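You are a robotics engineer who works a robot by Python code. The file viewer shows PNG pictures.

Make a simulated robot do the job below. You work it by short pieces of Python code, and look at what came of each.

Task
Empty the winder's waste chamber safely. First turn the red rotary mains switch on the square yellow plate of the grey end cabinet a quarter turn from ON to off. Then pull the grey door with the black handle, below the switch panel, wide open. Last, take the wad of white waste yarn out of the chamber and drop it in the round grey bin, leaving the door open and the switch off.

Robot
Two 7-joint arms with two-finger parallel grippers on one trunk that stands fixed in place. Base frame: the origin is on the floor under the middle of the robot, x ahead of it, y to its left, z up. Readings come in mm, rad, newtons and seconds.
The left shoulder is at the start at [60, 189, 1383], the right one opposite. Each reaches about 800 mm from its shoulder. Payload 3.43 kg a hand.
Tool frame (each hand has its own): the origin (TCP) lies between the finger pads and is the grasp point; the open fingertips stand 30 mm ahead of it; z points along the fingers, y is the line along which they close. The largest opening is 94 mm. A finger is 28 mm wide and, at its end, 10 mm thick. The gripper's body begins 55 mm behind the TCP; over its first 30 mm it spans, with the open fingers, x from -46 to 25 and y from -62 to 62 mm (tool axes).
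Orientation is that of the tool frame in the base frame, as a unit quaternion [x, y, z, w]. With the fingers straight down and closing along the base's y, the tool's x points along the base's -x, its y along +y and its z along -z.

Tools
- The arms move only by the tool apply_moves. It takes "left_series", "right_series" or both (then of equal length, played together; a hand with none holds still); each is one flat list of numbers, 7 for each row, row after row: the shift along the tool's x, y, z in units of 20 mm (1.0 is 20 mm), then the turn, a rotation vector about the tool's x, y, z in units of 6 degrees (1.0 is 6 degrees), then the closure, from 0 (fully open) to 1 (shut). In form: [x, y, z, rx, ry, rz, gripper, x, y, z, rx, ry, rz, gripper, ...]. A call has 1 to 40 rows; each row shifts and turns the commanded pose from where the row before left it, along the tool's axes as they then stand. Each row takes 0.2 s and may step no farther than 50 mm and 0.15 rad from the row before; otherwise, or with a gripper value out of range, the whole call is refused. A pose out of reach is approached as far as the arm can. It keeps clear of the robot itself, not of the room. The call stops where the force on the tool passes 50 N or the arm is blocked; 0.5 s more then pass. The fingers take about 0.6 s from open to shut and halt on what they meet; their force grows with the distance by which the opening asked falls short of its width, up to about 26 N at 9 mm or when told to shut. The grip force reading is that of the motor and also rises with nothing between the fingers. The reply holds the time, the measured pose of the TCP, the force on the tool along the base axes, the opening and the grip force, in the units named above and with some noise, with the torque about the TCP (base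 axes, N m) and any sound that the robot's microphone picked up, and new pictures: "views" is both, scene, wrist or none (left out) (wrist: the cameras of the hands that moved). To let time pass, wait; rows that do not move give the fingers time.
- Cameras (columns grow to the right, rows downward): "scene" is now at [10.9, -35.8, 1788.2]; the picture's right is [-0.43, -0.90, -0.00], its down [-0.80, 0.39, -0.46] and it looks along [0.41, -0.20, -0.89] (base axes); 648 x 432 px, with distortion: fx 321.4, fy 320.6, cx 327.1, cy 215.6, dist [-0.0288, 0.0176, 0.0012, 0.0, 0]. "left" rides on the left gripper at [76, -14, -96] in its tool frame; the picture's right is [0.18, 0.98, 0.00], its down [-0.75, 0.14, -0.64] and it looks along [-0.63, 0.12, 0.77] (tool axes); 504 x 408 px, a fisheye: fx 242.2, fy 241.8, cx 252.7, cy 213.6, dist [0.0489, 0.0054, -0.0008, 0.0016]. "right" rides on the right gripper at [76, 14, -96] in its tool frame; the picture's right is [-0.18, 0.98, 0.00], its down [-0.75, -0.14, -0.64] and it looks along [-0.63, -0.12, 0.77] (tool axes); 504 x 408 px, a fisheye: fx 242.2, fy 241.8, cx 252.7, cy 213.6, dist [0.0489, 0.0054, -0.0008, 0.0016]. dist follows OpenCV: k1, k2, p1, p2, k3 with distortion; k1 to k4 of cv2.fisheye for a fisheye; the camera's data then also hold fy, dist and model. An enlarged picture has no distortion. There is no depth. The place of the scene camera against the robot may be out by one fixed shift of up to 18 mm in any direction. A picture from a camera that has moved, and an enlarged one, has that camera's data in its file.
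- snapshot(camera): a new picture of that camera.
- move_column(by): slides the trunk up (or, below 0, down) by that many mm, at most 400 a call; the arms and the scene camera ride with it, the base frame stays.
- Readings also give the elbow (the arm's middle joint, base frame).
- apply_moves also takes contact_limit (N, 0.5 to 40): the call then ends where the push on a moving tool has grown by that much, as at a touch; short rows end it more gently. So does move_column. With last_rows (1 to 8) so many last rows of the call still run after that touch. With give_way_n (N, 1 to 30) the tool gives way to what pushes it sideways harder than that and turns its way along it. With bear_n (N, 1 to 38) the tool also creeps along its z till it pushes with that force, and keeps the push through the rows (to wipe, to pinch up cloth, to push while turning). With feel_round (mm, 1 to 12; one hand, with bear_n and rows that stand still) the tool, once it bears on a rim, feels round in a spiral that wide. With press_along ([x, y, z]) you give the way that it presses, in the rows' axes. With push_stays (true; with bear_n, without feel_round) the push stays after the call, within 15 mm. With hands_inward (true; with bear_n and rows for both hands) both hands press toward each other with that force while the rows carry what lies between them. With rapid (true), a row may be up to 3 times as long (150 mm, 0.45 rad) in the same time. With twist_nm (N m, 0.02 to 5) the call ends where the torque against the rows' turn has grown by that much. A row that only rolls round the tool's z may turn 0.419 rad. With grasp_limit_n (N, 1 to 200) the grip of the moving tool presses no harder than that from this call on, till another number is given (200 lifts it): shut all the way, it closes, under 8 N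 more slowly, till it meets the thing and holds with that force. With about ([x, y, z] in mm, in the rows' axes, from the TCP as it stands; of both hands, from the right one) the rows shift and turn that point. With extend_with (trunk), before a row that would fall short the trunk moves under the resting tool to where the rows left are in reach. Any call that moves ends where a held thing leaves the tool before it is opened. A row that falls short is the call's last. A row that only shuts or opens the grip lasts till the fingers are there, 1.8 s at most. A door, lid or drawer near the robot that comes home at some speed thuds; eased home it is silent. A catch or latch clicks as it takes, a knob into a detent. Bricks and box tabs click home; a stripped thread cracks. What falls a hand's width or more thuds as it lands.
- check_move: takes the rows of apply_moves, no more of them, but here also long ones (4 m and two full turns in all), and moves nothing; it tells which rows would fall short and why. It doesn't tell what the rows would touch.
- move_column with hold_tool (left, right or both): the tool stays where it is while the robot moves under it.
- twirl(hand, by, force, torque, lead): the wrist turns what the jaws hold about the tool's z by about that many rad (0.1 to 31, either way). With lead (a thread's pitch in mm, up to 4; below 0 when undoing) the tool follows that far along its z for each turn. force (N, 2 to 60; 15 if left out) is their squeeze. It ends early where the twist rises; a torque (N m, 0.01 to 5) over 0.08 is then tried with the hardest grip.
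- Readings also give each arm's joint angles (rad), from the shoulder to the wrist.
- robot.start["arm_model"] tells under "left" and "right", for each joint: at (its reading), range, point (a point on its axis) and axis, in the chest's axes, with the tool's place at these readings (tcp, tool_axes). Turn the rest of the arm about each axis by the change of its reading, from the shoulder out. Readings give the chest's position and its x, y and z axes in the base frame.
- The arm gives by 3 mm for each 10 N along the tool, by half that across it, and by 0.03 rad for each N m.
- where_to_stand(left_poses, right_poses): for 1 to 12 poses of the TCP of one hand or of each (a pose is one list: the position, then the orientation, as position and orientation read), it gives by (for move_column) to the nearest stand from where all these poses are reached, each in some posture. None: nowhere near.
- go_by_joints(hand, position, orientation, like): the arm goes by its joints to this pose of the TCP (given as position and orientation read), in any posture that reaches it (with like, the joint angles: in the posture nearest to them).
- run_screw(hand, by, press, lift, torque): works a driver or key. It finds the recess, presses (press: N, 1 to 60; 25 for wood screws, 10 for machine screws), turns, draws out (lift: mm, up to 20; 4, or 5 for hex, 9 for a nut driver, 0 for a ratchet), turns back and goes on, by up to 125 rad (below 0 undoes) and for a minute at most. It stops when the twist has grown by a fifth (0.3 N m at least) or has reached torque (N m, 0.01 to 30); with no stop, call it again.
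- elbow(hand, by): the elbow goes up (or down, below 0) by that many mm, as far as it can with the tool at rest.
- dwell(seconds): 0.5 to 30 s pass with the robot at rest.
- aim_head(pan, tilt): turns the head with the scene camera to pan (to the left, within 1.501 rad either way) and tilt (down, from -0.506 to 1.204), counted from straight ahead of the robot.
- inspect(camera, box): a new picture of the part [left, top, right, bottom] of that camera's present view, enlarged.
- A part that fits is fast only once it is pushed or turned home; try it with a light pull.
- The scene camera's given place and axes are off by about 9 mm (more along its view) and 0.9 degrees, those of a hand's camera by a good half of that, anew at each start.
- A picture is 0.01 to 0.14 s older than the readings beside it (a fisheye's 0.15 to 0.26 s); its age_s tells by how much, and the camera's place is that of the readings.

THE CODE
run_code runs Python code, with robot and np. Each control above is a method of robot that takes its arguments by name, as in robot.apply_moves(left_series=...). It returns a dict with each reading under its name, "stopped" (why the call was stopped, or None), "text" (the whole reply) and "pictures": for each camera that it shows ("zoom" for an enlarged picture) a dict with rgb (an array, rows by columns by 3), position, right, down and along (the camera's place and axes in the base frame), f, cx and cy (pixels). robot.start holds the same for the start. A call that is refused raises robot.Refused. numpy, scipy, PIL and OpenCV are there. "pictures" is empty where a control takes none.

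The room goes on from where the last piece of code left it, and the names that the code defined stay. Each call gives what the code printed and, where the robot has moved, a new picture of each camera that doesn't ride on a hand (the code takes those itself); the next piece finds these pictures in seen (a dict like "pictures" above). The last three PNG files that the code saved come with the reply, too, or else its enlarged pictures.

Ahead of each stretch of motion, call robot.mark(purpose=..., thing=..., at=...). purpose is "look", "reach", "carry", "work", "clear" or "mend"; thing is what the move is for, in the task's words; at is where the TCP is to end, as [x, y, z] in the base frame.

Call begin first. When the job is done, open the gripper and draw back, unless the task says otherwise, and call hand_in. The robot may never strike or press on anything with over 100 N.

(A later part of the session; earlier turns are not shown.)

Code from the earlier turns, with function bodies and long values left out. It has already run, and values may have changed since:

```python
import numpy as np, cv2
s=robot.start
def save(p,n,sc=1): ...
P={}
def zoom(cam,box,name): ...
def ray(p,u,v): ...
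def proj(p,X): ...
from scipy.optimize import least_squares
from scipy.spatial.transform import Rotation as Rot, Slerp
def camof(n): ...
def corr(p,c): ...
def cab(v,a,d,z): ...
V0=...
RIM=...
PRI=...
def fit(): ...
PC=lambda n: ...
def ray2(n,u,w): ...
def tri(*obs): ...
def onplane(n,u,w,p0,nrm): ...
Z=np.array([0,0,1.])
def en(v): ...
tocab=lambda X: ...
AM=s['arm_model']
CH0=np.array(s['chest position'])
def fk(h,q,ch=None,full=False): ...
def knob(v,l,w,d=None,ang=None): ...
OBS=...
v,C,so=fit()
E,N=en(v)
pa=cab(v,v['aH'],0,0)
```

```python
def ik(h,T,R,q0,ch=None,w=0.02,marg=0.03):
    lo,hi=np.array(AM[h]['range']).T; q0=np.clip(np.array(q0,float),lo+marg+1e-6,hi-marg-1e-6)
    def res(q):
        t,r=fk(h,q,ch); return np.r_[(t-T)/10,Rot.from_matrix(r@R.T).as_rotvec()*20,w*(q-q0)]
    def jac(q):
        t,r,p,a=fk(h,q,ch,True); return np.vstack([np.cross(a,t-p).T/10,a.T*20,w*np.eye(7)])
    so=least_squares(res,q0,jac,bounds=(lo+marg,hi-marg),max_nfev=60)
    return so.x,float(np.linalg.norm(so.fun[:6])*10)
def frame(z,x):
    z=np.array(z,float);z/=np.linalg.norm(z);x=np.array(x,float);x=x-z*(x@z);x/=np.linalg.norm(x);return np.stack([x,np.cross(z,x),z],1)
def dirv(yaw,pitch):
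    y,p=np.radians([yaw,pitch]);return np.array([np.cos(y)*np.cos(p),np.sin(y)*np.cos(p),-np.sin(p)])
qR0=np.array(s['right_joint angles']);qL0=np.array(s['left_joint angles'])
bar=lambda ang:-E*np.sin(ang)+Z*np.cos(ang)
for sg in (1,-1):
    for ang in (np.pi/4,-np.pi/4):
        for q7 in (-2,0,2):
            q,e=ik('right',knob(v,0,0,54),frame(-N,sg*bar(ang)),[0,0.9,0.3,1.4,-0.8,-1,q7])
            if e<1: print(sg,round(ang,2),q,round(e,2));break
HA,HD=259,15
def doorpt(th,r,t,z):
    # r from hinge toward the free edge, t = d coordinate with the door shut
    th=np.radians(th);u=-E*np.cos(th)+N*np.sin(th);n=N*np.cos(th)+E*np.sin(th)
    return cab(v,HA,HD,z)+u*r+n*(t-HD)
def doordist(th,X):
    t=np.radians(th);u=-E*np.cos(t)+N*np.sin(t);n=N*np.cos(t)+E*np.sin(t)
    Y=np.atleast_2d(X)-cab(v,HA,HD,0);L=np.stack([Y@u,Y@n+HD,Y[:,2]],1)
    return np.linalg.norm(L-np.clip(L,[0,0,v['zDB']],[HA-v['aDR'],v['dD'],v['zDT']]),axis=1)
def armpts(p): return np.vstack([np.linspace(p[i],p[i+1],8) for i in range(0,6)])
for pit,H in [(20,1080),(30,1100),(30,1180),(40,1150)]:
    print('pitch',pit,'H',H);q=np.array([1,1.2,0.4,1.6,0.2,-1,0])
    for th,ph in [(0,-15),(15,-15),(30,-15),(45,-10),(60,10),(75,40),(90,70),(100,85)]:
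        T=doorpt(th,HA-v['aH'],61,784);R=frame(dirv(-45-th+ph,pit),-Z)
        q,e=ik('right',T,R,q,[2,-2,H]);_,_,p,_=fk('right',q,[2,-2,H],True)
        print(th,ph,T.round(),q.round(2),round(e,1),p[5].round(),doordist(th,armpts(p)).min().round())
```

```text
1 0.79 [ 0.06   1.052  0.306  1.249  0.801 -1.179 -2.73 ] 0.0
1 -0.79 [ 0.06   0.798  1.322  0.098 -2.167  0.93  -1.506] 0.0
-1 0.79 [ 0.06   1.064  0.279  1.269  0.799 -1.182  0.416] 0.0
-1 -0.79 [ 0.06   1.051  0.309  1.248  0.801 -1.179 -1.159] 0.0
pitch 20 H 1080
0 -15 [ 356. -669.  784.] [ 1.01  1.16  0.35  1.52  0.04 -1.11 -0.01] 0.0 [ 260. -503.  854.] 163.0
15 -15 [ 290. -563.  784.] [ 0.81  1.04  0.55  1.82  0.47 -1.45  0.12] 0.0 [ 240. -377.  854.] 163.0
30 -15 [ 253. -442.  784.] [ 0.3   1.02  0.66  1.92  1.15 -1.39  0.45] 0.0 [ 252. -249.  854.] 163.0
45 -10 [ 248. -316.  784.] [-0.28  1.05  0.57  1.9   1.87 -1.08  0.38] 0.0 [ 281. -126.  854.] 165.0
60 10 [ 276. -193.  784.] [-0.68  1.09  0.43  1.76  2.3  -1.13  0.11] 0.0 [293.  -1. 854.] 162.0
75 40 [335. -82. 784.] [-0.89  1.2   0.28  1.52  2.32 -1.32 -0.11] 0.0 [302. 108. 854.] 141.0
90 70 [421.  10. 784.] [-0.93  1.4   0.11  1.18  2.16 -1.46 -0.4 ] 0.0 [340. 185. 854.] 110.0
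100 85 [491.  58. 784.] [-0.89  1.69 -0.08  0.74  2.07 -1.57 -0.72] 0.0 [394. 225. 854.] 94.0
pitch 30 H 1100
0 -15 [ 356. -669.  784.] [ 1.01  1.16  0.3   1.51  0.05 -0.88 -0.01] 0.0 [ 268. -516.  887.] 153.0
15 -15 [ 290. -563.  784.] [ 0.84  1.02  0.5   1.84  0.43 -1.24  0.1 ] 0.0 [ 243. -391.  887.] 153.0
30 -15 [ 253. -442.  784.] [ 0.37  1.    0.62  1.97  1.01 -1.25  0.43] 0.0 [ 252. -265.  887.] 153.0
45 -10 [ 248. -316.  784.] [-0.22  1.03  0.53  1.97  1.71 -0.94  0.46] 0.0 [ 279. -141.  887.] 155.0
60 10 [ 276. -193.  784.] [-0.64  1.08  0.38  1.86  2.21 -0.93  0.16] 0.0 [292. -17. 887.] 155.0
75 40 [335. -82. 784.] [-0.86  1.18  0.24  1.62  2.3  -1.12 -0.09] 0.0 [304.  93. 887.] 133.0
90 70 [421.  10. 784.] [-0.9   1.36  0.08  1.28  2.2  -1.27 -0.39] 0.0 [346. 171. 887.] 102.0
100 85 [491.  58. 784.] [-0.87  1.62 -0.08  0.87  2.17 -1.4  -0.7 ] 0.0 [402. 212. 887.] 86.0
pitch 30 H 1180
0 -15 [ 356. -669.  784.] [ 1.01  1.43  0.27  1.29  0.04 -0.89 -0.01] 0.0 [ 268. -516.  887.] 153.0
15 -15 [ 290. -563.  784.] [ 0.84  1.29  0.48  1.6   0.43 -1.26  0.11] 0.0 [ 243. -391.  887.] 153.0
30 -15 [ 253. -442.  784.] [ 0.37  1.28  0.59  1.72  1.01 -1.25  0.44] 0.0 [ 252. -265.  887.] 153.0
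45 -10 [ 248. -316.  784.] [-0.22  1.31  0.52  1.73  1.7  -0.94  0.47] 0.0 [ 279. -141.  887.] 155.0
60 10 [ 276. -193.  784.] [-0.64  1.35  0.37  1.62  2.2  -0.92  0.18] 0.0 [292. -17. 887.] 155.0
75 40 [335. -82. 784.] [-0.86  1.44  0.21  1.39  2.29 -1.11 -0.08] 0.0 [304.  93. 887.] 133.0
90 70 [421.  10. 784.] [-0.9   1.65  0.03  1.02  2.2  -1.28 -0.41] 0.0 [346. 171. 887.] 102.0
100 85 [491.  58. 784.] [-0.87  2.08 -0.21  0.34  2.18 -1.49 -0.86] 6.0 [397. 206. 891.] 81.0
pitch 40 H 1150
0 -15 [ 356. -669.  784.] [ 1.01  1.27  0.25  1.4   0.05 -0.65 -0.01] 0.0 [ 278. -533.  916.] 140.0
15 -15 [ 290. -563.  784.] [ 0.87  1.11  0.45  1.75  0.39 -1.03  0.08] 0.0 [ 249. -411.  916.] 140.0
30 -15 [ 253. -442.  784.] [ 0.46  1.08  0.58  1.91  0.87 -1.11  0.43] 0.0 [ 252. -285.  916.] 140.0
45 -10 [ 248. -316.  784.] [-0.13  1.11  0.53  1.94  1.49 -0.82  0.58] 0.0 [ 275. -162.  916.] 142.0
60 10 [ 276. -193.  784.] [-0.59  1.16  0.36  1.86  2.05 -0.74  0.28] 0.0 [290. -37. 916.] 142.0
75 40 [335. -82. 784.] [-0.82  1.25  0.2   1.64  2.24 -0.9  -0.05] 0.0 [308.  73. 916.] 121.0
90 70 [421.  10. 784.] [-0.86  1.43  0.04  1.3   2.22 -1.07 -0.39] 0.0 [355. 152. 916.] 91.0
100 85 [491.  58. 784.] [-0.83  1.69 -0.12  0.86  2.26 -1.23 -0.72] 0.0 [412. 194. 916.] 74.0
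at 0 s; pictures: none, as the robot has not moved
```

```python
last=dict(s)
def pose(h,r=None):
    r=last if r is None else r
    return np.array(r[h+'_position'],float),Rot.from_quat(r[h+'_orientation']).as_matrix()
def rows(start,poses,grips):
    T,R=start;out=[]
    if np.isscalar(grips):grips=[grips]*len(poses)
    for (T2,R2),g in zip(poses,grips):
        out+=list(R.T@(T2-T)/20)+list(np.degrees(Rot.from_matrix(R.T@R2).as_rotvec())/6)+[float(np.clip(g,0,1))];T,R=T2,R2
    return [float(x) for x in out]
def stat(rw):
    a=np.array(rw).reshape(-1,7);return len(a),round(np.linalg.norm(a[:,:3],axis=1).max()*20,1),round(np.radians(np.linalg.norm(a[:,3:6],axis=1).max()*6),3)
def ss(t): t=np.clip(t,0,1);return t*t*(3-2*t)
def show(r,hs=('right',)):
    global last
    last.update({k:x for k,x in r.items() if k!='pictures'});print(r['text'])
Rsw=frame(-N,-bar(np.pi/4))
qp,e=ik('right',knob(v,0,0,125),Rsw,[0,0.9,0.3,1.4,0.9,-1.2,0.4]);print(qp,e)
n=22;ts=np.arange(1,n+1)/n
PR=[];PL=[]
T0,R0=pose('right');off=T0-fk('right',qR0)[0]
TL0,RL0=pose('left');offL=TL0-fk('left',qL0)[0]
qL1=qL0.copy();qL1[0]=1.05;qL1[6]=0.0
for t in ts:
    u=np.full(7,ss(t));u[5]=ss(t/0.9);u[4]=ss((t-0.42)/0.58)
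    q=qR0+(qp-qR0)*u;T,R,p,_=fk('right',q,None,True);PR.append((T+off*(1-ss(t)),R))
    ql=qL0+(qL1-qL0)*ss(t);Tl,Rl,pl,_=fk('left',ql,None,True);PL.append((Tl+offL,Rl))
    A=np.vstack([armpts(p),np.linspace(p[6],T,5)]);B=np.vstack([armpts(pl),np.linspace(pl[6],Tl,5)])
    print(round(t,2),q.round(2),tocab(T+30*R[:,2]).round(),np.linalg.norm(A[:,None]-B[None],axis=2).min().round())
rr=rows((T0,R0),PR,0.5*ss(ts));rl=rows((TL0,RL0),PL,0)
print(stat(rr),stat(rl))
print(robot.check_move(left_series=rl,right_series=rr)['text'])
```

```text
[-0.053  0.921  0.389  1.469  0.872 -1.329  0.51 ] 6.318591849745074e-05
0.05 [ 0.83  0.16 -0.02  2.05  0.    0.94 -0.83] [-106.  284. 1329.] 266.0
0.09 [ 0.82  0.17 -0.01  2.04  0.    0.89 -0.8 ] [-101.  271. 1325.] 275.0
0.14 [ 0.79  0.19 -0.    2.02  0.    0.82 -0.77] [ -93.  251. 1320.] 290.0
0.18 [ 0.76  0.22  0.01  2.    0.    0.72 -0.72] [ -80.  225. 1314.] 309.0
0.23 [ 0.72  0.26  0.03  1.97  0.    0.59 -0.66] [ -63.  195. 1308.] 330.0
0.27 [ 0.67  0.29  0.05  1.94  0.    0.46 -0.59] [ -41.  163. 1303.] 354.0
0.32 [ 0.62  0.34  0.08  1.91  0.    0.3  -0.51] [ -13.  131. 1299.] 377.0
0.36 [ 0.57  0.39  0.1   1.88  0.    0.14 -0.43] [  21.  102. 1298.] 377.0
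0.41 [ 0.51  0.43  0.13  1.84  0.   -0.03 -0.34] [  59.   77. 1298.] 378.0
0.45 [ 0.45  0.49  0.15  1.8   0.01 -0.2  -0.25] [ 100.   58. 1300.] 378.0
0.5 [ 0.39  0.54  0.18  1.76  0.05 -0.38 -0.16] [ 139.   46. 1304.] 378.0
0.55 [ 0.33  0.59  0.21  1.72  0.1  -0.54 -0.07] [ 173.   40. 1307.] 378.0
0.59 [ 0.27  0.64  0.24  1.68  0.18 -0.71  0.02] [ 200.   38. 1310.] 378.0
0.64 [ 0.21  0.69  0.26  1.64  0.27 -0.86  0.11] [ 218.   40. 1311.] 378.0
0.68 [ 0.16  0.74  0.29  1.61  0.37 -0.99  0.19] [ 229.   45. 1309.] 378.0
0.73 [ 0.11  0.78  0.31  1.58  0.47 -1.11  0.26] [ 233.   52. 1304.] 378.0
0.77 [ 0.06  0.82  0.33  1.55  0.58 -1.21  0.33] [ 232.   61. 1297.] 378.0
0.82 [ 0.02  0.85  0.35  1.52  0.67 -1.28  0.39] [ 229.   71. 1286.] 378.0
0.86 [-0.01  0.88  0.37  1.5   0.75 -1.32  0.44] [ 225.   80. 1274.] 378.0
0.91 [-0.03  0.9   0.38  1.48  0.81 -1.33  0.48] [ 223.   88. 1260.] 378.0
0.95 [-0.05  0.92  0.39  1.47  0.86 -1.33  0.5 ] [ 221.   93. 1249.] 378.0
1.0 [-0.05  0.92  0.39  1.47  0.87 -1.33  0.51] [ 220.   95. 1246.] 377.0
(22, np.float64(42.5), np.float64(0.175)) (22, np.float64(40.6), np.float64(0.071))
every row is in reach
at 0 s; pictures: scene
```

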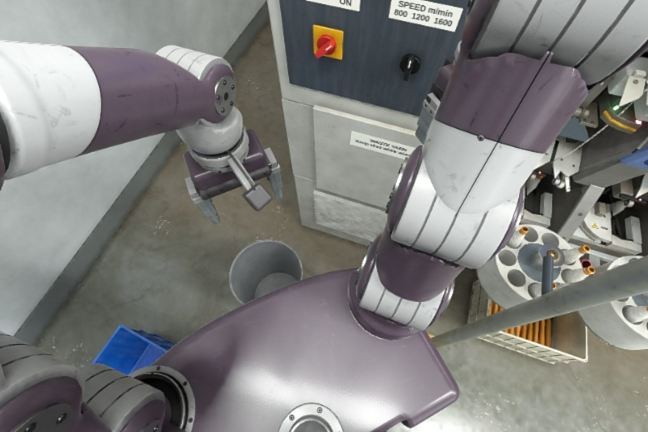

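```python
n=24;ts=np.arange(1,n+1)/n
def resample(f,n,ramp=0.2,wr=300):
    tt=np.linspace(0,1,201);ps=[f(t) for t in tt]
    d=[np.hypot(np.linalg.norm(b[0]-a[0]),wr*np.linalg.norm(Rot.from_matrix(a[1].T@b[1]).as_rotvec()))+1e-9 for a,b in zip(ps,ps[1:])]
    L=np.r_[0,np.cumsum(d)];L/=L[-1]
    x=(np.arange(n)+0.5)/n;vel=np.minimum(1,np.minimum(x,1-x)/ramp);u=np.cumsum(vel)/vel.sum()
    return np.interp(u,L,tt)
def qf(t):
    u=np.full(7,ss((t-0.1)/0.9));u[0]=ss(t/0.7);u[5]=ss(t/0.95);u[4]=ss((t-0.45)/0.55)
    return qR0+(qp-qR0)*u
tr=resample(lambda t:fk('right',qf(t)),n)
PR=[];PL=[]
for t,t2 in zip(tr,ts):
    q=qf(t);T,R,p,_=fk('right',q,None,True);PR.append((T+off*(1-ss(t)),R))
    ql=qL0+(qL1-qL0)*ss(t2/0.85);Tl,Rl,pl,_=fk('left',ql,None,True);PL.append((Tl+offL,Rl))
    A=np.vstack([armpts(p),np.linspace(p[6],T,5)]);B=np.vstack([armpts(pl),np.linspace(pl[6],Tl,5)])
    print(round(t,2),q.round(2),tocab(T+30*R[:,2]).round(),np.linalg.norm(A[:,None]-B[None],axis=2).min().round())
rr=rows((T0,R0),PR,0.5*ss(ts));rl=rows((TL0,RL0),PL,0)
print(stat(rr),stat(rl))
print(robot.check_move(left_series=rl,right_series=rr)['text'])
```

```text
0.04 [ 0.83  0.16 -0.02  2.05  0.    0.95 -0.84] [-104.  286. 1330.] 267.0
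0.08 [ 0.8   0.16 -0.02  2.05  0.    0.91 -0.84] [ -97.  277. 1330.] 277.0
0.12 [ 0.76  0.16 -0.02  2.05  0.    0.85 -0.83] [ -82.  263. 1331.] 292.0
0.17 [ 0.7   0.17 -0.02  2.04  0.    0.76 -0.81] [ -60.  242. 1330.] 312.0
0.22 [ 0.62  0.19 -0.    2.02  0.    0.64 -0.77] [ -27.  216. 1328.] 333.0
0.27 [ 0.54  0.23  0.01  2.    0.    0.51 -0.71] [  12.  191. 1326.] 355.0
0.31 [ 0.47  0.26  0.03  1.97  0.    0.38 -0.65] [  54.  171. 1324.] 376.0
0.35 [ 0.39  0.3   0.05  1.94  0.    0.25 -0.58] [  98.  156. 1323.] 378.0
0.39 [ 0.32  0.34  0.08  1.91  0.    0.12 -0.51] [ 143.  145. 1322.] 378.0
0.43 [ 0.25  0.38  0.1   1.88  0.   -0.01 -0.44] [ 187.  140. 1321.] 378.0
0.46 [ 0.18  0.43  0.12  1.84  0.   -0.14 -0.36] [ 231.  139. 1321.] 378.0
0.5 [ 0.12  0.47  0.15  1.81  0.02 -0.28 -0.27] [ 272.  141. 1320.] 378.0
0.54 [ 0.07  0.52  0.18  1.77  0.06 -0.41 -0.19] [ 308.  145. 1320.] 378.0
0.58 [ 0.02  0.58  0.2   1.73  0.12 -0.56 -0.1 ] [ 335.  147. 1318.] 378.0
0.62 [-0.02  0.63  0.23  1.69  0.2  -0.7  -0.  ] [ 350.  146. 1316.] 378.0
0.66 [-0.05  0.68  0.26  1.65  0.29 -0.83  0.09] [ 351.  138. 1311.] 378.0
0.7 [-0.05  0.73  0.28  1.62  0.39 -0.95  0.17] [ 339.  125. 1305.] 378.0
0.75 [-0.05  0.77  0.31  1.58  0.48 -1.06  0.25] [ 319.  113. 1298.] 378.0
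0.79 [-0.05  0.81  0.33  1.55  0.59 -1.15  0.32] [ 295.  103. 1288.] 377.0
0.84 [-0.05  0.85  0.35  1.52  0.69 -1.24  0.39] [ 269.   97. 1277.] 377.0
0.88 [-0.05  0.88  0.37  1.5   0.77 -1.29  0.44] [ 247.   95. 1267.] 377.0
0.92 [-0.05  0.9   0.38  1.48  0.83 -1.32  0.48] [ 231.   94. 1257.] 377.0
0.96 [-0.05  0.92  0.39  1.47  0.86 -1.33  0.5 ] [ 222.   95. 1249.] 377.0
1.0 [-0.05  0.92  0.39  1.47  0.87 -1.33  0.51] [ 220.   95. 1246.] 377.0
(24, np.float64(44.1), np.float64(0.178)) (24, np.float64(43.8), np.float64(0.077))
every row is in reach
at 0 s; pictures: scene
```

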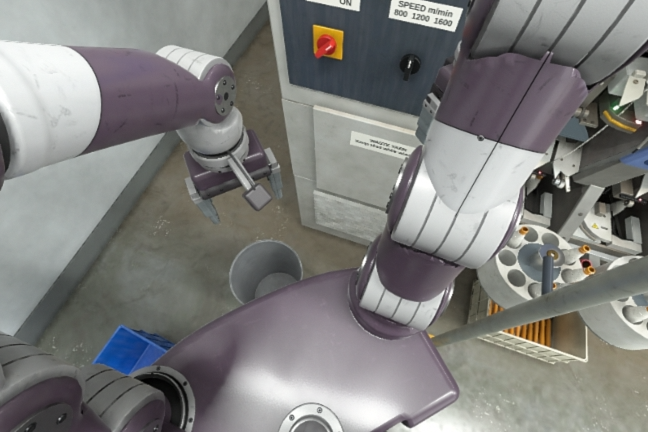

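```python
n=30;ts=np.arange(1,n+1)/n
def qf(t):
    u=np.full(7,ss((t-0.12)/0.88));u[0]=ss(t/0.84);u[5]=ss(t/0.97);u[4]=ss((t-0.46)/0.54)
    return qR0+(qp-qR0)*u
tr=resample(lambda t:fk('right',qf(t)),n,wr=600)
PR=[];PL=[]
for t,t2 in zip(tr,ts):
    T,R=fk('right',qf(t));PR.append((T+off*(1-ss(t)),R))
    Tl,Rl=fk('left',qL0+(qL1-qL0)*ss(t2/0.85));PL.append((Tl+offL,Rl))
tips=np.array([tocab(T+30*R[:,2]) for T,R in PR]);print(tips.min(0),tips.max(0))
rr=rows((T0,R0),PR,0.5*ss(ts));rl=rows((TL0,RL0),PL,0)
print(stat(rr),stat(rl))
ck=robot.check_move(left_series=rl,right_series=rr)['text'];print(ck)
if tips[:,1].min()>85 and 'every row' in ck:
    robot.mark(purpose='reach',thing='red rotary mains switch',at=[float(x) for x in PR[-1][0]])
    r=robot.apply_moves(left_series=rl,right_series=rr);show(r);print(PR[-1][0],Rot.from_matrix(Rsw).as_quat())
    P['right1']=robot.snapshot(camera='right')['pictures']['right'];save(P['right1'],'right1.png',2)
```

```text
[-107.743   94.459 1245.503] [ 310.663  286.486 1331.486]
(30, np.float64(36.5), np.float64(0.114)) (30, np.float64(35.1), np.float64(0.062))
every row is in reach
t: 7.1
left_position: [218.9, 467.4, 1359.8]
left_orientation: [-0.499, 0.867, 0.0, -0.002]
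left_ft_force: [0.0, 0.5, -0.2]
left_moment: [0.0, 0.02, -0.01]
left_gripper_width: 94.2
left_grip_force: 0.0
left_joint angles: [1.056, 0.129, 0.021, 2.032, -0.002, 0.962, -0.009]
left_elbow: [100.0, 254.4, 1692.9]
right_position: [623.6, -309.7, 1246.1]
right_orientation: [0.5, 0.5, -0.002, 0.707]
right_ft_force: [-0.3, 0.0, 0.5]
right_moment: [0.02, -0.01, -0.02]
right_gripper_width: 45.7
right_grip_force: 0.1
right_joint angles: [-0.056, 1.004, 0.223, 1.574, 0.874, -1.349, 0.527]
right_elbow: [354.3, -172.6, 1487.6]
left joints allow a turn about the tool's z of: [2.967, -2.967]
right joints allow a turn about the tool's z of: [2.443, -3.491]
trunk travel left (down, up): [-955.0, 35.0]
chest position: [2.0, 0.9, 1384.0]
chest axes: [[1.0, 0.0, -0.0013], [0.0, 1.0, -0.0005], [0.0013, 0.0005, 1.0]]
head pan, tilt: [-0.45, 1.094]
[ 623.021 -312.125 1245.503] [0.5   0.5   0.    0.707]
at 7 s; pictures: scene, right1.png
```

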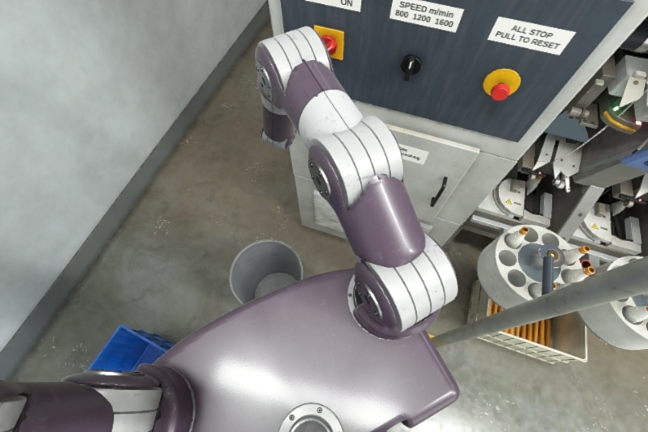

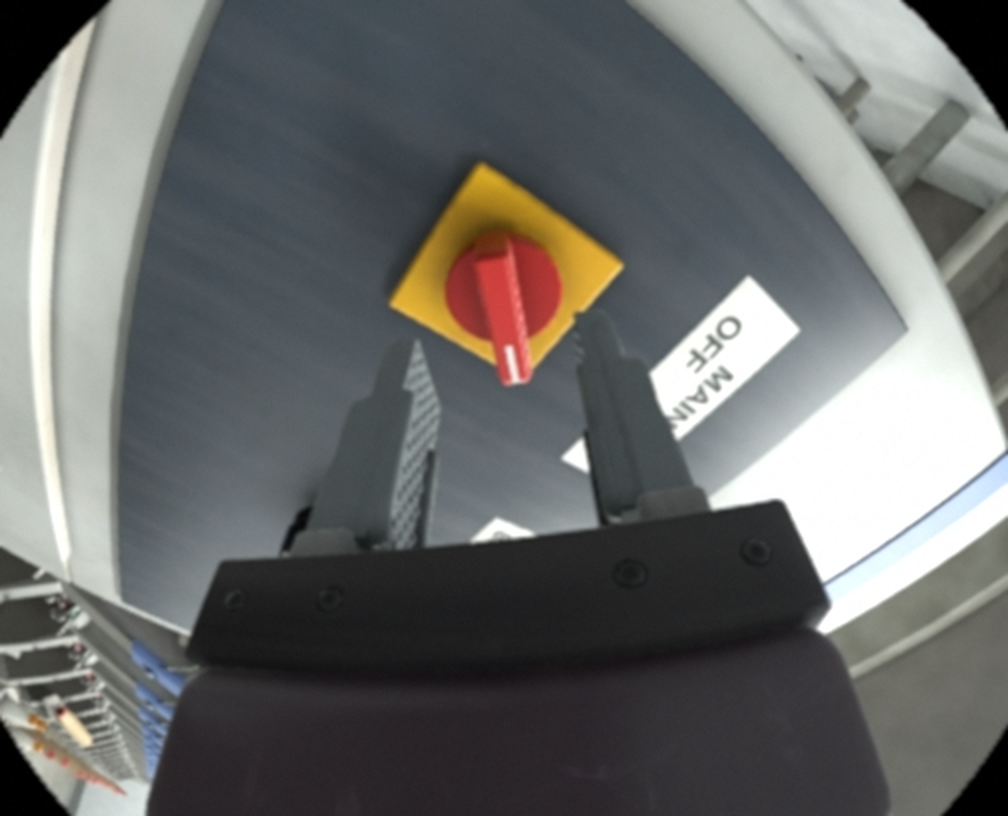

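```python
P['s1']=seen['scene']
zoom('right',[185,70,325,210],'zr5')
zoom('scene',[380,110,520,250],'zs5')
zoom('right',[265,120,415,250],'zr6')
```

```text
zr5 (504, 504, 3) {'position': array([ 601.6, -197.5, 1201.3]), 'right': array([0.401, 0.399, 0.825]), 'down': array([-0.901,  0.01 ,  0.433]), 'along': array([ 0.164, -0.917,  0.363]), 'f': 757.6, 'cx': 243.1, 'cy': 515.0, 'age_s': 0.233}
zs5 (436, 648, 3) {'position': array([  12.2,  -32.8, 1789.2]), 'right': array([-0.435, -0.9  ,  0.001]), 'down': array([-0.801,  0.386, -0.457]), 'along': array([ 0.411, -0.2  , -0.889]), 'f': 989.1, 'cx': -57.5, 'cy': 329.8, 'age_s': 0.044}
zr6 (504, 504, 3) {'position': array([ 601.6, -197.5, 1201.3]), 'right': array([0.401, 0.399, 0.825]), 'down': array([-0.901,  0.01 ,  0.433]), 'along': array([ 0.164, -0.917,  0.363]), 'f': 664.7, 'cx': -34.2, 'cy': 349.4, 'age_s': 0.233}
at 7 s; pictures: zr5.png, zs5.png, zr6.png
```

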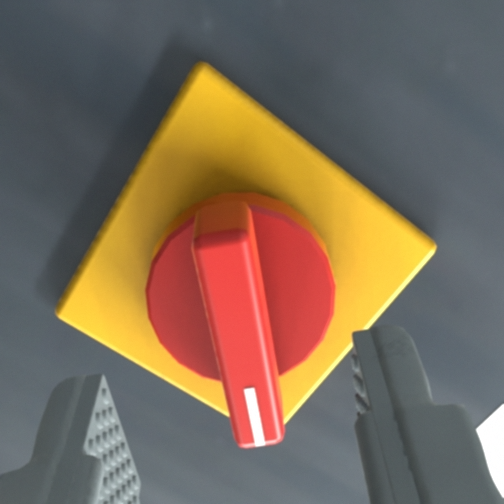

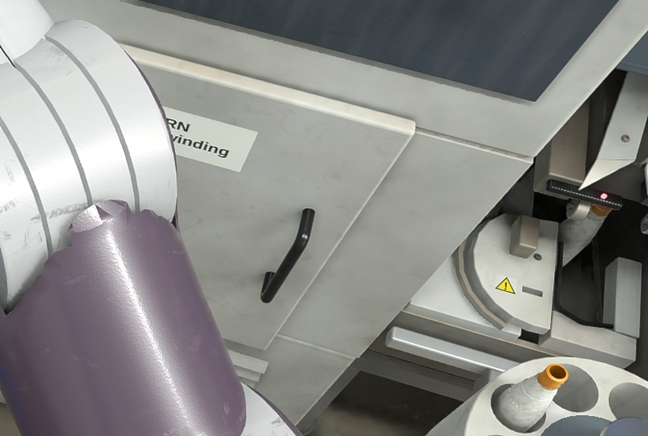

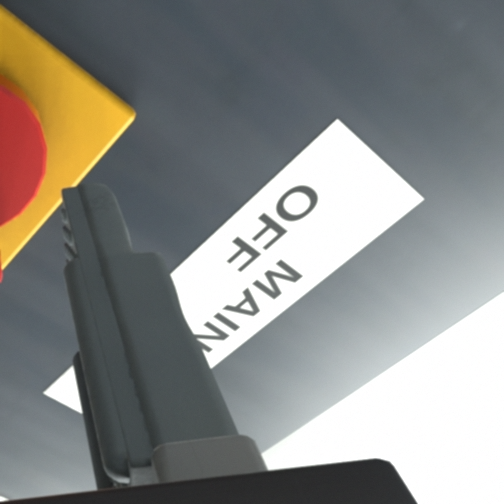

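```python
V0.update({k:float(x) for k,x in v.items()});V0.update(dC=20,rC=26)
OBS[14][1].append(('zr5',203,63));OBS[12][1].append(('zr5',437,247));OBS[13][1].append(('zr5',56,315))
OBS[15][1].append(('zr6',43,394))
OBS[17][1].append(('zr5',249,389));OBS[18][1].append(('zr5',260,445))
OBS[19][1].append(('zr5',246,240));OBS[20][1].append(('zr5',194,248));OBS[21][1].append(('zr5',238,448));OBS[22][1].append(('zr5',281,443))
OBS[1][1].append(('zs5',412,131));OBS[5][1].append(('zs5',258,132));OBS[6][1].append(('zs5',239,172));OBS[7][1].append(('zs5',308,213));OBS[8][1].append(('zs5',270,275));OBS[23][1].append(('zs5',264,350))
v,C,so=fit();E,N=en(v)
print(knob(v,0,0),tocab(knob(v,0,0)),tocab(pose('right')[0]))
for d in (14,17,20,23):
    pts=np.array([tocab(onplane('zr5',u,w,cab(v,0,d,0),N)) for u,w in [(147,297),(335,290),(218,379),(300,364),(170,352),(270,210),(175,232),(312,238)]])[:,[0,2]]
    f=least_squares(lambda x:np.linalg.norm(pts-x[:2],axis=1)-x[2],[220,1245,26]);print(d,f.x,f.cost)
T,R=pose('right')
for u,w in [(104,375),(353,332),(371,330)]:
    print(R.T@(onplane('zr5',u,w,T+30*R[:,2],R[:,2])-T))
```

```text
code6:73: RuntimeWarning: invalid value encountered in sqrt
  v,C=unpack(so.x); sd=np.sqrt(np.diag(np.linalg.pinv(so.jac.T@so.jac)))
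{'th': (0.788, 0.005), 'D': (778.9, 3.2), 'aDL': (254.0, 5.5), 'aDR': (-272.4, 5.4), 'zDT': (1016.7, 4.7), 'zDB': (533.2, 8.6), 'dD': (18.9, 3.7), 'aLL': (123.2, 4.7), 'aLR': (-136.7, 4.7), 'zLT': (960.8, 4.9), 'zLB': (890.1, 5.5), 'aH': (-225.8, 5.4), 'zHT': (855.2, 6.1), 'zHB': (715.1, 7.4), 'aCL': (370.6, 7.9), 'aCR': (-395.3, 8.0), 'aPL': (253.1, 4.0), 'aPR': (175.0, 4.0), 'zPT': (1287.4, 2.4), 'zPB': (1210.0, 2.5), 'dP': (7.6, 2.5), 'aML': (139.5, 4.1), 'zML': (1342.9, 2.4), 'aSL': (69.2, 4.2), 'dL': (4.3, 2.1), 'bx': (480.9, 5.3), 'by': (3.8, 4.3), 'bz': (414.9, 13.7), 'br': (159.9, 2.1), 'dK': (46.4, 2.4), 'kL1': (29.6, 1.2), 'kL2': (26.0, 0.8), 'kW': (11.7, 0.6), 'kA': (0.8, 0.0), 'kS1': (11.7, 1.0), 'kS2': (29.4, 1.2), 'dC': (96.2, 0.0), 'rC': (-19.9, nan)}
{'s': array([-0.008,  0.01 , -0.002, 13.889,  1.765,  3.446]), 'l': array([-0.006,  0.001,  0.003, -0.481, -0.046, -4.169]), 'r': array([-0.004,  0.008, -0.001, -0.942, -2.839, -3.553])} 17.20094896348252
[ 670.269 -364.832 1248.687] [ 214.037   46.369 1248.687] [ 220.212  118.337 1246.1  ]
14 [ 211.758 1250.415   26.06 ] 0.14885630019943602
17 [ 212.893 1249.629   25.669] 0.14442284547241968
20 [ 214.028 1248.842   25.278] 0.1400564144125785
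23 [ 215.163 1248.056   24.887] 0.13575700701997515
[ 15.003 -24.672  30.   ]
[15.24  22.192 30.   ]
[15.038 25.426 30.   ]
at 7 s; pictures: none, as the robot has not moved
```

```python
del V0['dC'],V0['rC'],v['dC'],v['rC']
def line(a,b,n,ease=True):
    sl=Slerp([0,1],Rot.from_matrix([a[1],b[1]]));u=np.arange(1,n+1)/n
    if ease:u=ss(u)
    return [(a[0]+(b[0]-a[0])*t,sl(t).as_matrix()) for t in u]
L=lambda x:[float(a) for a in x]
Rsw=frame(-N,-bar(np.pi/4));Tsw=knob(v,0,0,56)+Rsw@np.array([-0.7,1.0,0])
st=pose('right');ps=line(st,(Tsw,Rsw),7)
robot.mark(purpose='reach',thing='red rotary mains switch',at=L(Tsw))
rr=rows(st,ps+[ps[-1]]*3,[0.52,0.55,0.6,0.63,0.66,0.68,0.7,1,1,1])
r=robot.apply_moves(right_series=rr);show(r);print(Tsw,v['kA'])
P['right2']=robot.snapshot(camera='right')['pictures']['right'];save(P['right2'],'right2.png',2)
```

```text
t: 9.7
left_position: [218.7, 468.5, 1360.2]
left_orientation: [-0.499, 0.867, 0.001, -0.002]
left_ft_force: [-0.1, -0.6, -0.1]
left_mean force: [0.14, -0.09, 0.13]
left_moment: [-0.02, -0.03, 0.01]
left_gripper_width: 94.2
left_grip_force: 0.0
left_joint angles: [1.056, 0.129, 0.023, 2.032, -0.002, 0.962, -0.01]
left_elbow: [100.0, 254.4, 1692.9]
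right_position: [665.2, -358.1, 1250.1]
right_orientation: [0.499, 0.502, 0.002, 0.706]
right_ft_force: [2.0, 1.5, 2.9]
right_mean force: [1.38, 1.21, 2.39]
right_moment: [0.04, 0.06, -0.01]
right_gripper_width: 13.9
right_grip_force: 25.5
right_joint angles: [0.058, 1.084, 0.161, 1.419, 0.782, -1.216, 0.457]
right_elbow: [361.4, -205.7, 1475.9]
right joints allow a turn about the tool's z of: [2.618, -3.316]
trunk travel left (down, up): [-955.0, 35.0]
chest position: [2.0, 2.0, 1382.2]
chest axes: [[1.0, 0.0, -0.0016], [0.0, 1.0, -0.0009], [0.0016, 0.0009, 1.0]]
head pan, tilt: [-0.45, 1.094]
[ 663.591 -357.89  1249.889] 0.7902594049149717
at 10 s; pictures: scene, right2.png
```

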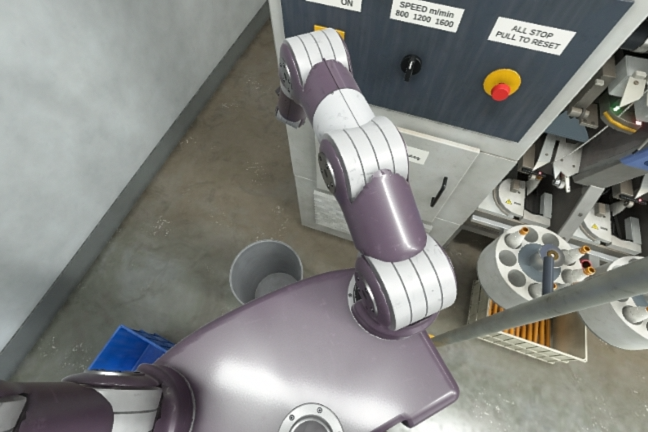

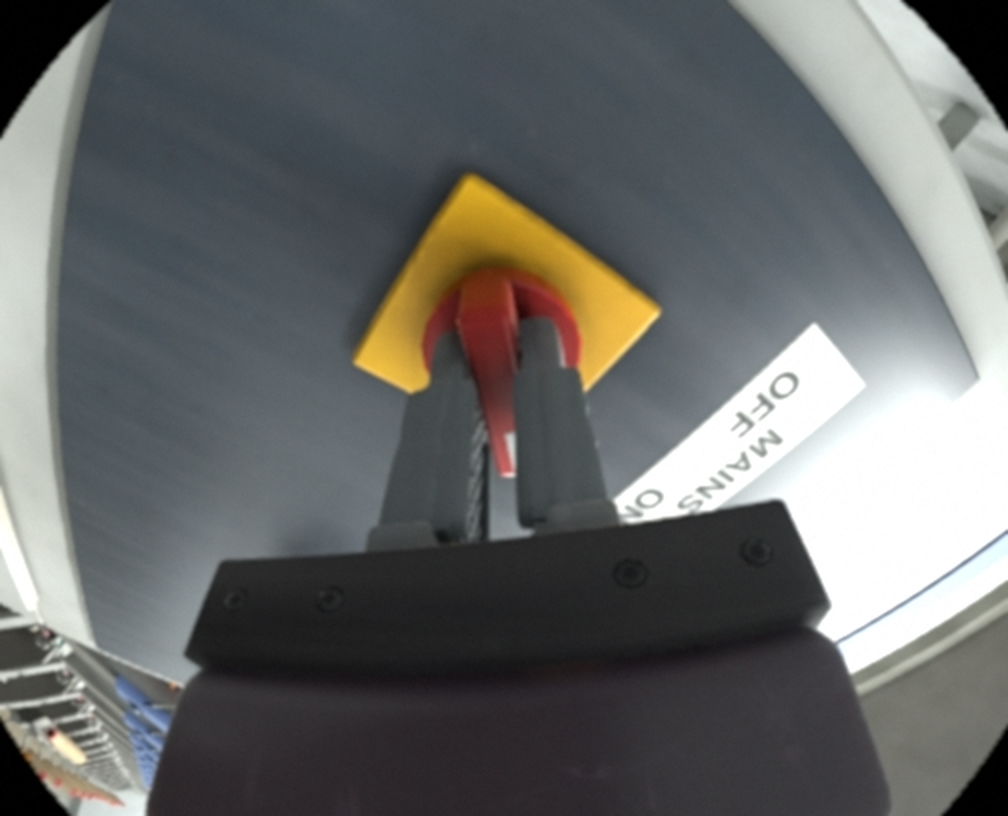

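```python
robot.mark(purpose='work',thing='red rotary mains switch',at=L(pose('right')[0]))
steps=np.array([2,5,8,9,10,10,10,10,9,8,6,3.]);print(steps.sum())
rr=[x for a in steps for x in [0,0,0,0,0,-a/6,1]]
r=robot.apply_moves(right_series=L(rr),twist_nm=1.5);show(r)
P['right3']=robot.snapshot(camera='right')['pictures']['right'];save(P['right3'],'right3.png',2)
```

```text
90.0
t: 12.4
left_position: [218.9, 469.0, 1360.0]
left_orientation: [-0.499, 0.867, 0.0, -0.003]
left_ft_force: [-0.3, 0.1, 0.5]
left_moment: [0.0, 0.0, 0.0]
left_gripper_width: 94.2
left_grip_force: 0.1
left_joint angles: [1.056, 0.127, 0.023, 2.032, -0.002, 0.962, -0.01]
left_elbow: [100.0, 254.4, 1692.9]
right_position: [665.6, -357.7, 1250.1]
right_orientation: [0.002, 0.707, -0.499, 0.501]
right_ft_force: [4.0, 2.8, 2.8]
right_moment: [0.19, 0.1, -0.32]
right_gripper_width: 13.9
right_grip_force: 25.7
right_joint angles: [0.056, 1.11, 0.108, 1.449, 0.787, -1.222, -1.108]
right_elbow: [365.3, -206.6, 1472.3]
right joints allow a turn about the tool's z of: [4.189, -1.745]
trunk travel left (down, up): [-955.0, 35.0]
chest position: [2.5, 2.5, 1382.2]
chest axes: [[1.0, 0.0, -0.0021], [0.0, 1.0, -0.0014], [0.0021, 0.0014, 1.0]]
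head pan, tilt: [-0.45, 1.094]
heard: click
at 12 s; pictures: scene, right3.png
```

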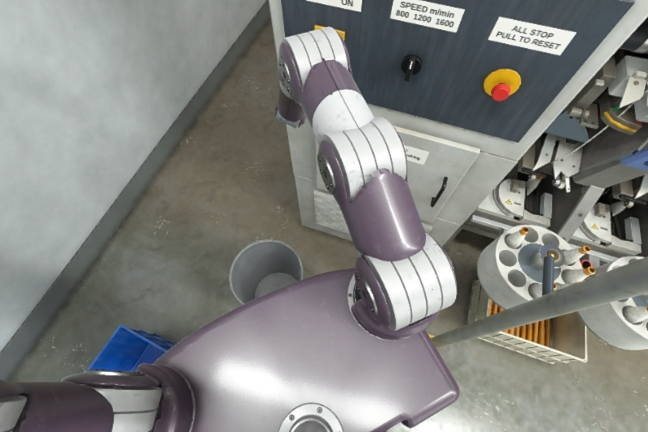

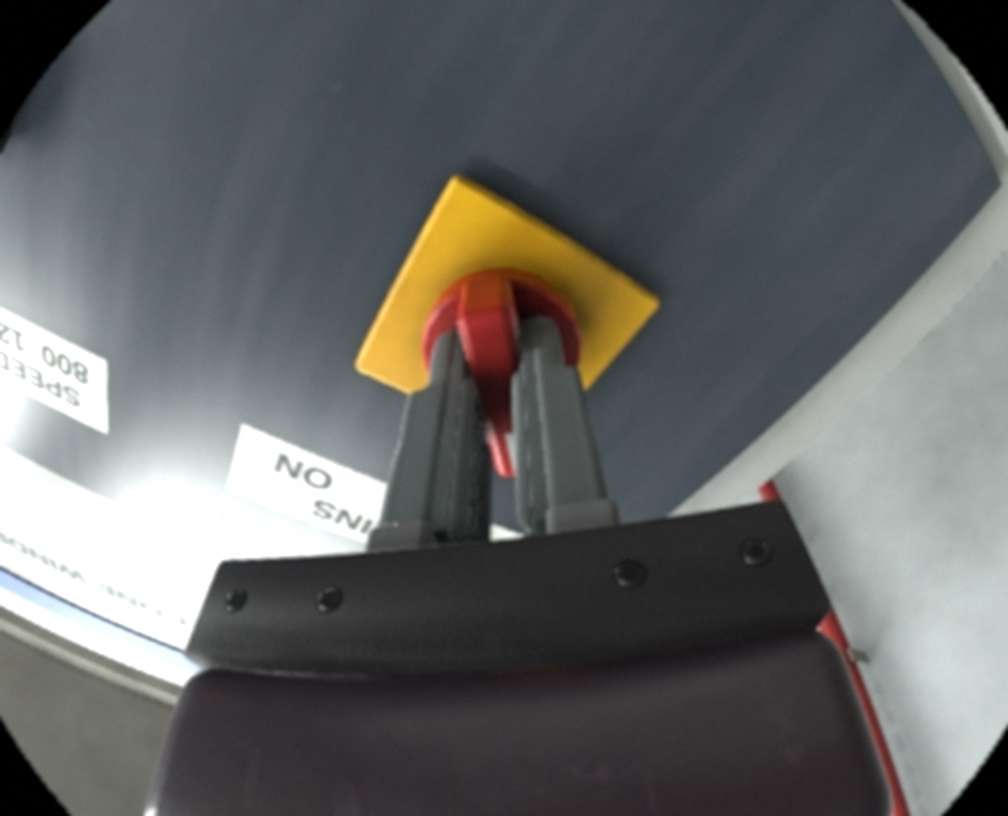

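```python
from scipy.interpolate import PchipInterpolator, CubicSpline
HA,HD=v['aDL']-2,12
RH=HA-v['aH'];TH=v['dD']+40;ZH=785
def hpose(th,ph,pit=20,back=7,dz=0):
    yaw=np.degrees(v['th'])-90-th+ph
    return doorpt(th,RH,TH,ZH+dz)-back*dirv(yaw,pit),frame(dirv(yaw,pit),-Z)
st=pose('right')
for dz,pit,phs in [(300,20,[0,0,0,15,70]),(300,20,[0,-10,-10,10,70]),(250,20,[0,0,0,15,70]),(350,20,[0,0,0,15,70])]:
    phf=PchipInterpolator([0,20,40,60,100],phs)
    ps=[(st[0]+N*70,st[1]),hpose(0,phs[0],pit,90,dz)]+[hpose(t,phf(t),pit,7,dz) for t in range(0,101,5)]
    print(dz,pit,phs,robot.check_move(right_series=rows(st,ps,1))['text'])
```

```text
300 20 [0, 0, 0, 15, 70] right hand would fall short: row 23 (row 23: the arm is stretched; short by 30.0 mm and 0.052 rad; the last pose is in reach with the trunk moved by -50.0 mm; with extend_with the robot looks for a place from which the rows are in reach)
300 20 [0, -10, -10, 10, 70] right hand would fall short: row 23 (row 23: the arm is stretched; short by 30.0 mm and 0.052 rad; the last pose is in reach with the trunk moved by -50.0 mm; with extend_with the robot looks for a place from which the rows are in reach)
250 20 [0, 0, 0, 15, 70] right hand would fall short: row 22, 23 (row 22: the arm would meet the robot's body; short by 26.0 mm and 0.035 rad; the last pose is in reach with the trunk moved by -100.0 mm; with extend_with the robot looks for a place from which the rows are in reach)
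350 20 [0, 0, 0, 15, 70] every row is in reach
at 12 s; pictures: scene
```

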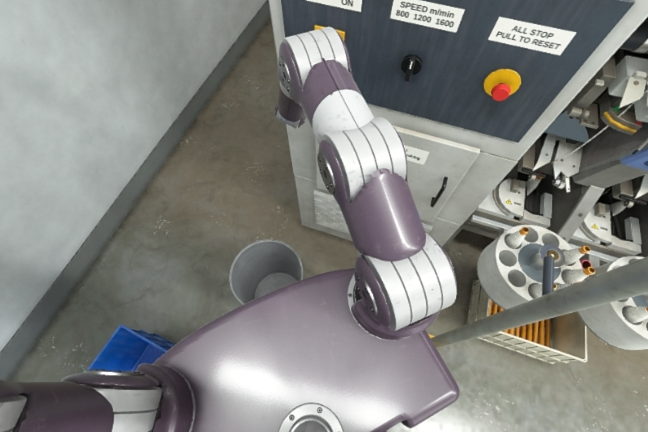

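```python
hp=cab(v,HA,HD,0);print(hp)
for zc in (1290,1200):
    pts=np.array([onplane('s1',u,w,[0,0,zc],Z) for u,w in [(170,348),(240,305),(300,280),(352,269),(365,300),(430,340),(457,395),(410,425)]])
    print(pts[:,:2].round(),(np.linalg.norm(pts[:,:2]-hp[:2],axis=1)-(HA-v['aDR'])).round())
phf=PchipInterpolator([0,20,40,60,100],[0,0,0,15,70]);q=np.array([1,1.2,0.4,1.6,0.2,-1,0]);ch=[2,0,1032]
for th in range(0,101,10):
    T,R=hpose(th,phf(th));q,e=ik('right',T,R,q,ch);p=fk('right',q,ch,True)[2]
    body=np.array([T+R@np.array([x,y,z]) for x in (-46,0,25) for y in np.linspace(-62,62,13) for z in (-55,-70,-85)])
    print(th,q.round(2),round(e,1),doordist(th,armpts(p)).min().round(),doordist(th,body).min().round(),doordist(th,T+R@np.array([76,14,-96])).round())
```

```text
[ 721.425 -362.139    0.   ]
[[ 134.  136.]
 [ 149.   26.]
 [ 145.  -72.]
 [ 125. -153.]
 [  73. -148.]
 [ -19. -206.]
 [ -94. -199.]
 [ -95. -123.]] [246. 167. 121. 107. 158. 232. 307. 327.]
[[ 158.  169.]
 [ 175.   39.]
 [ 170.  -76.]
 [ 147. -173.]
 [  85. -167.]
 [ -24. -235.]
 [-113. -227.]
 [-114. -137.]] [250. 154.  97.  80. 141. 231. 320. 341.]
0 [ 1.16  1.01  0.33  1.66 -0.4  -1.08  0.06] 0.0 173.0 83.0 [163.]
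10 [ 1.1   0.89  0.49  1.92 -0.13 -1.37 -0.02] 0.0 173.0 83.0 [163.]
20 [ 0.9   0.84  0.65  2.08  0.22 -1.64  0.1 ] 0.0 165.0 83.0 [163.]
30 [ 0.43  0.83  0.78  2.14  0.81 -1.63  0.45] 0.0 169.0 83.0 [163.]
40 [-0.17  0.83  0.73  2.13  1.45 -1.23  0.58] 0.0 173.0 83.0 [163.]
50 [-0.54  0.85  0.59  2.06  1.95 -1.06  0.36] 0.0 173.0 78.0 [164.]
60 [-0.74  0.91  0.45  1.92  2.27 -1.13  0.11] 0.0 147.0 69.0 [162.]
70 [-0.83  1.01  0.32  1.7   2.42 -1.31 -0.08] 0.0 143.0 59.0 [157.]
80 [-0.87  1.16  0.18  1.42  2.44 -1.5  -0.25] 0.0 124.0 45.0 [146.]
90 [-0.88  1.39  0.03  1.07  2.36 -1.68 -0.47] 0.0 100.0 29.0 [132.]
100 [-0.87  1.87 -0.21  0.34  2.17 -1.91 -0.93] 3.1 106.0 13.0 [115.]
at 12 s; pictures: none, as the robot has not moved
```

```python
def spline(way,n,ramp=0.2,wr=300,knots=None):
    Ts=np.array([w[0] for w in way]);Rs=Rot.from_matrix([w[1] for w in way])
    d=[np.hypot(np.linalg.norm(b[0]-a[0]),wr*np.linalg.norm(Rot.from_matrix(a[1].T@b[1]).as_rotvec())) for a,b in zip(way,way[1:])]
    k=np.r_[0,np.cumsum(d)];k/=k[-1]
    Q=Rs.as_quat()
    for i in range(1,len(Q)):
        if Q[i]@Q[i-1]<0:Q[i]*=-1
    fT=PchipInterpolator(k,Ts);fQ=PchipInterpolator(k,Q)
    f=lambda t:(fT(t),Rot.from_quat(fQ(t)).as_matrix())
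    return [f(t) for t in resample(f,n,ramp,wr)]
st=pose('right')
robot.mark(purpose='clear',thing='red rotary mains switch',at=L(st[0]+N*60))
r=robot.apply_moves(right_series=rows(st,[st]+line(st,(st[0]+N*60,st[1]),4),0.5));show(r)
P['right4']=robot.snapshot(camera='right')['pictures']['right'];save(P['right4'],'right4.png',2)
if r['stopped'] is None:
    st=pose('right');pre=hpose(0,0,20,90,350)
    mid=line(st,pre,2,False)[0];mid=(mid[0]+N*25,mid[1])
    ps=spline([st,mid,pre],16);rr=rows(st,ps,0.5);print(stat(rr),min(tocab(T+30*R[:,2])[1] for T,R in ps))
    robot.mark(purpose='reach',thing='black handle of the grey door',at=L(hpose(0,0)[0]))
    r=robot.apply_moves(right_series=rr);show(r)
    P['right5']=robot.snapshot(camera='right')['pictures']['right'];save(P['right5'],'right5.png',2)
```

```text
t: 14.8
left_position: [218.9, 468.2, 1360.4]
left_orientation: [-0.499, 0.867, 0.001, -0.002]
left_ft_force: [-0.3, -0.1, 0.7]
left_moment: [0.0, 0.03, 0.0]
left_gripper_width: 94.2
left_grip_force: 0.1
left_joint angles: [1.054, 0.129, 0.023, 2.03, -0.003, 0.962, -0.009]
left_elbow: [100.0, 254.4, 1692.9]
right_position: [620.6, -314.9, 1249.8]
right_orientation: [0.001, 0.708, -0.499, 0.5]
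right_ft_force: [-0.3, 0.3, -0.1]
right_moment: [0.0, -0.03, -0.02]
right_gripper_width: 46.8
right_grip_force: 0.1
right_joint angles: [-0.04, 1.004, 0.188, 1.623, 0.852, -1.351, -1.026]
right_elbow: [354.5, -176.9, 1495.2]
right joints allow a turn about the tool's z of: [4.014, -1.92]
trunk travel left (down, up): [-956.0, 34.0]
chest position: [1.7, 1.6, 1382.2]
chest axes: [[1.0, 0.0, -0.0015], [0.0, 1.0, -0.0007], [0.0015, 0.0007, 1.0]]
head pan, tilt: [-0.45, 1.094]
(16, np.float64(35.4), np.float64(0.067)) 88.30179213211773
t: 19.0
left_position: [217.6, 466.3, 1361.0]
left_orientation: [-0.499, 0.867, 0.001, -0.001]
left_ft_force: [-1.1, -0.3, 0.0]
left_moment: [-0.01, -0.02, -0.02]
left_gripper_width: 94.2
left_grip_force: 0.1
left_joint angles: [1.054, 0.131, 0.023, 2.03, -0.003, 0.962, -0.007]
left_elbow: [100.0, 254.4, 1692.9]
right_position: [293.0, -611.4, 1166.1]
right_orientation: [0.308, 0.758, -0.219, 0.531]
right_ft_force: [-0.2, 0.1, 0.4]
right_moment: [0.01, -0.02, 0.0]
right_gripper_width: 46.8
right_grip_force: 0.2
right_joint angles: [1.248, 0.829, 0.419, 1.936, -0.461, -1.264, -0.026]
right_elbow: [146.9, -452.6, 1505.1]
right joints allow a turn about the tool's z of: [2.967, -2.967]
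trunk travel left (down, up): [-956.0, 34.0]
chest position: [-0.1, 0.1, 1382.7]
chest axes: [[1.0, 0.0, -0.0003], [0.0, 1.0, 0.0006], [0.0003, -0.0006, 1.0]]
head pan, tilt: [-0.45, 1.094]
at 19 s; pictures: scene, right4.png, right5.png
```

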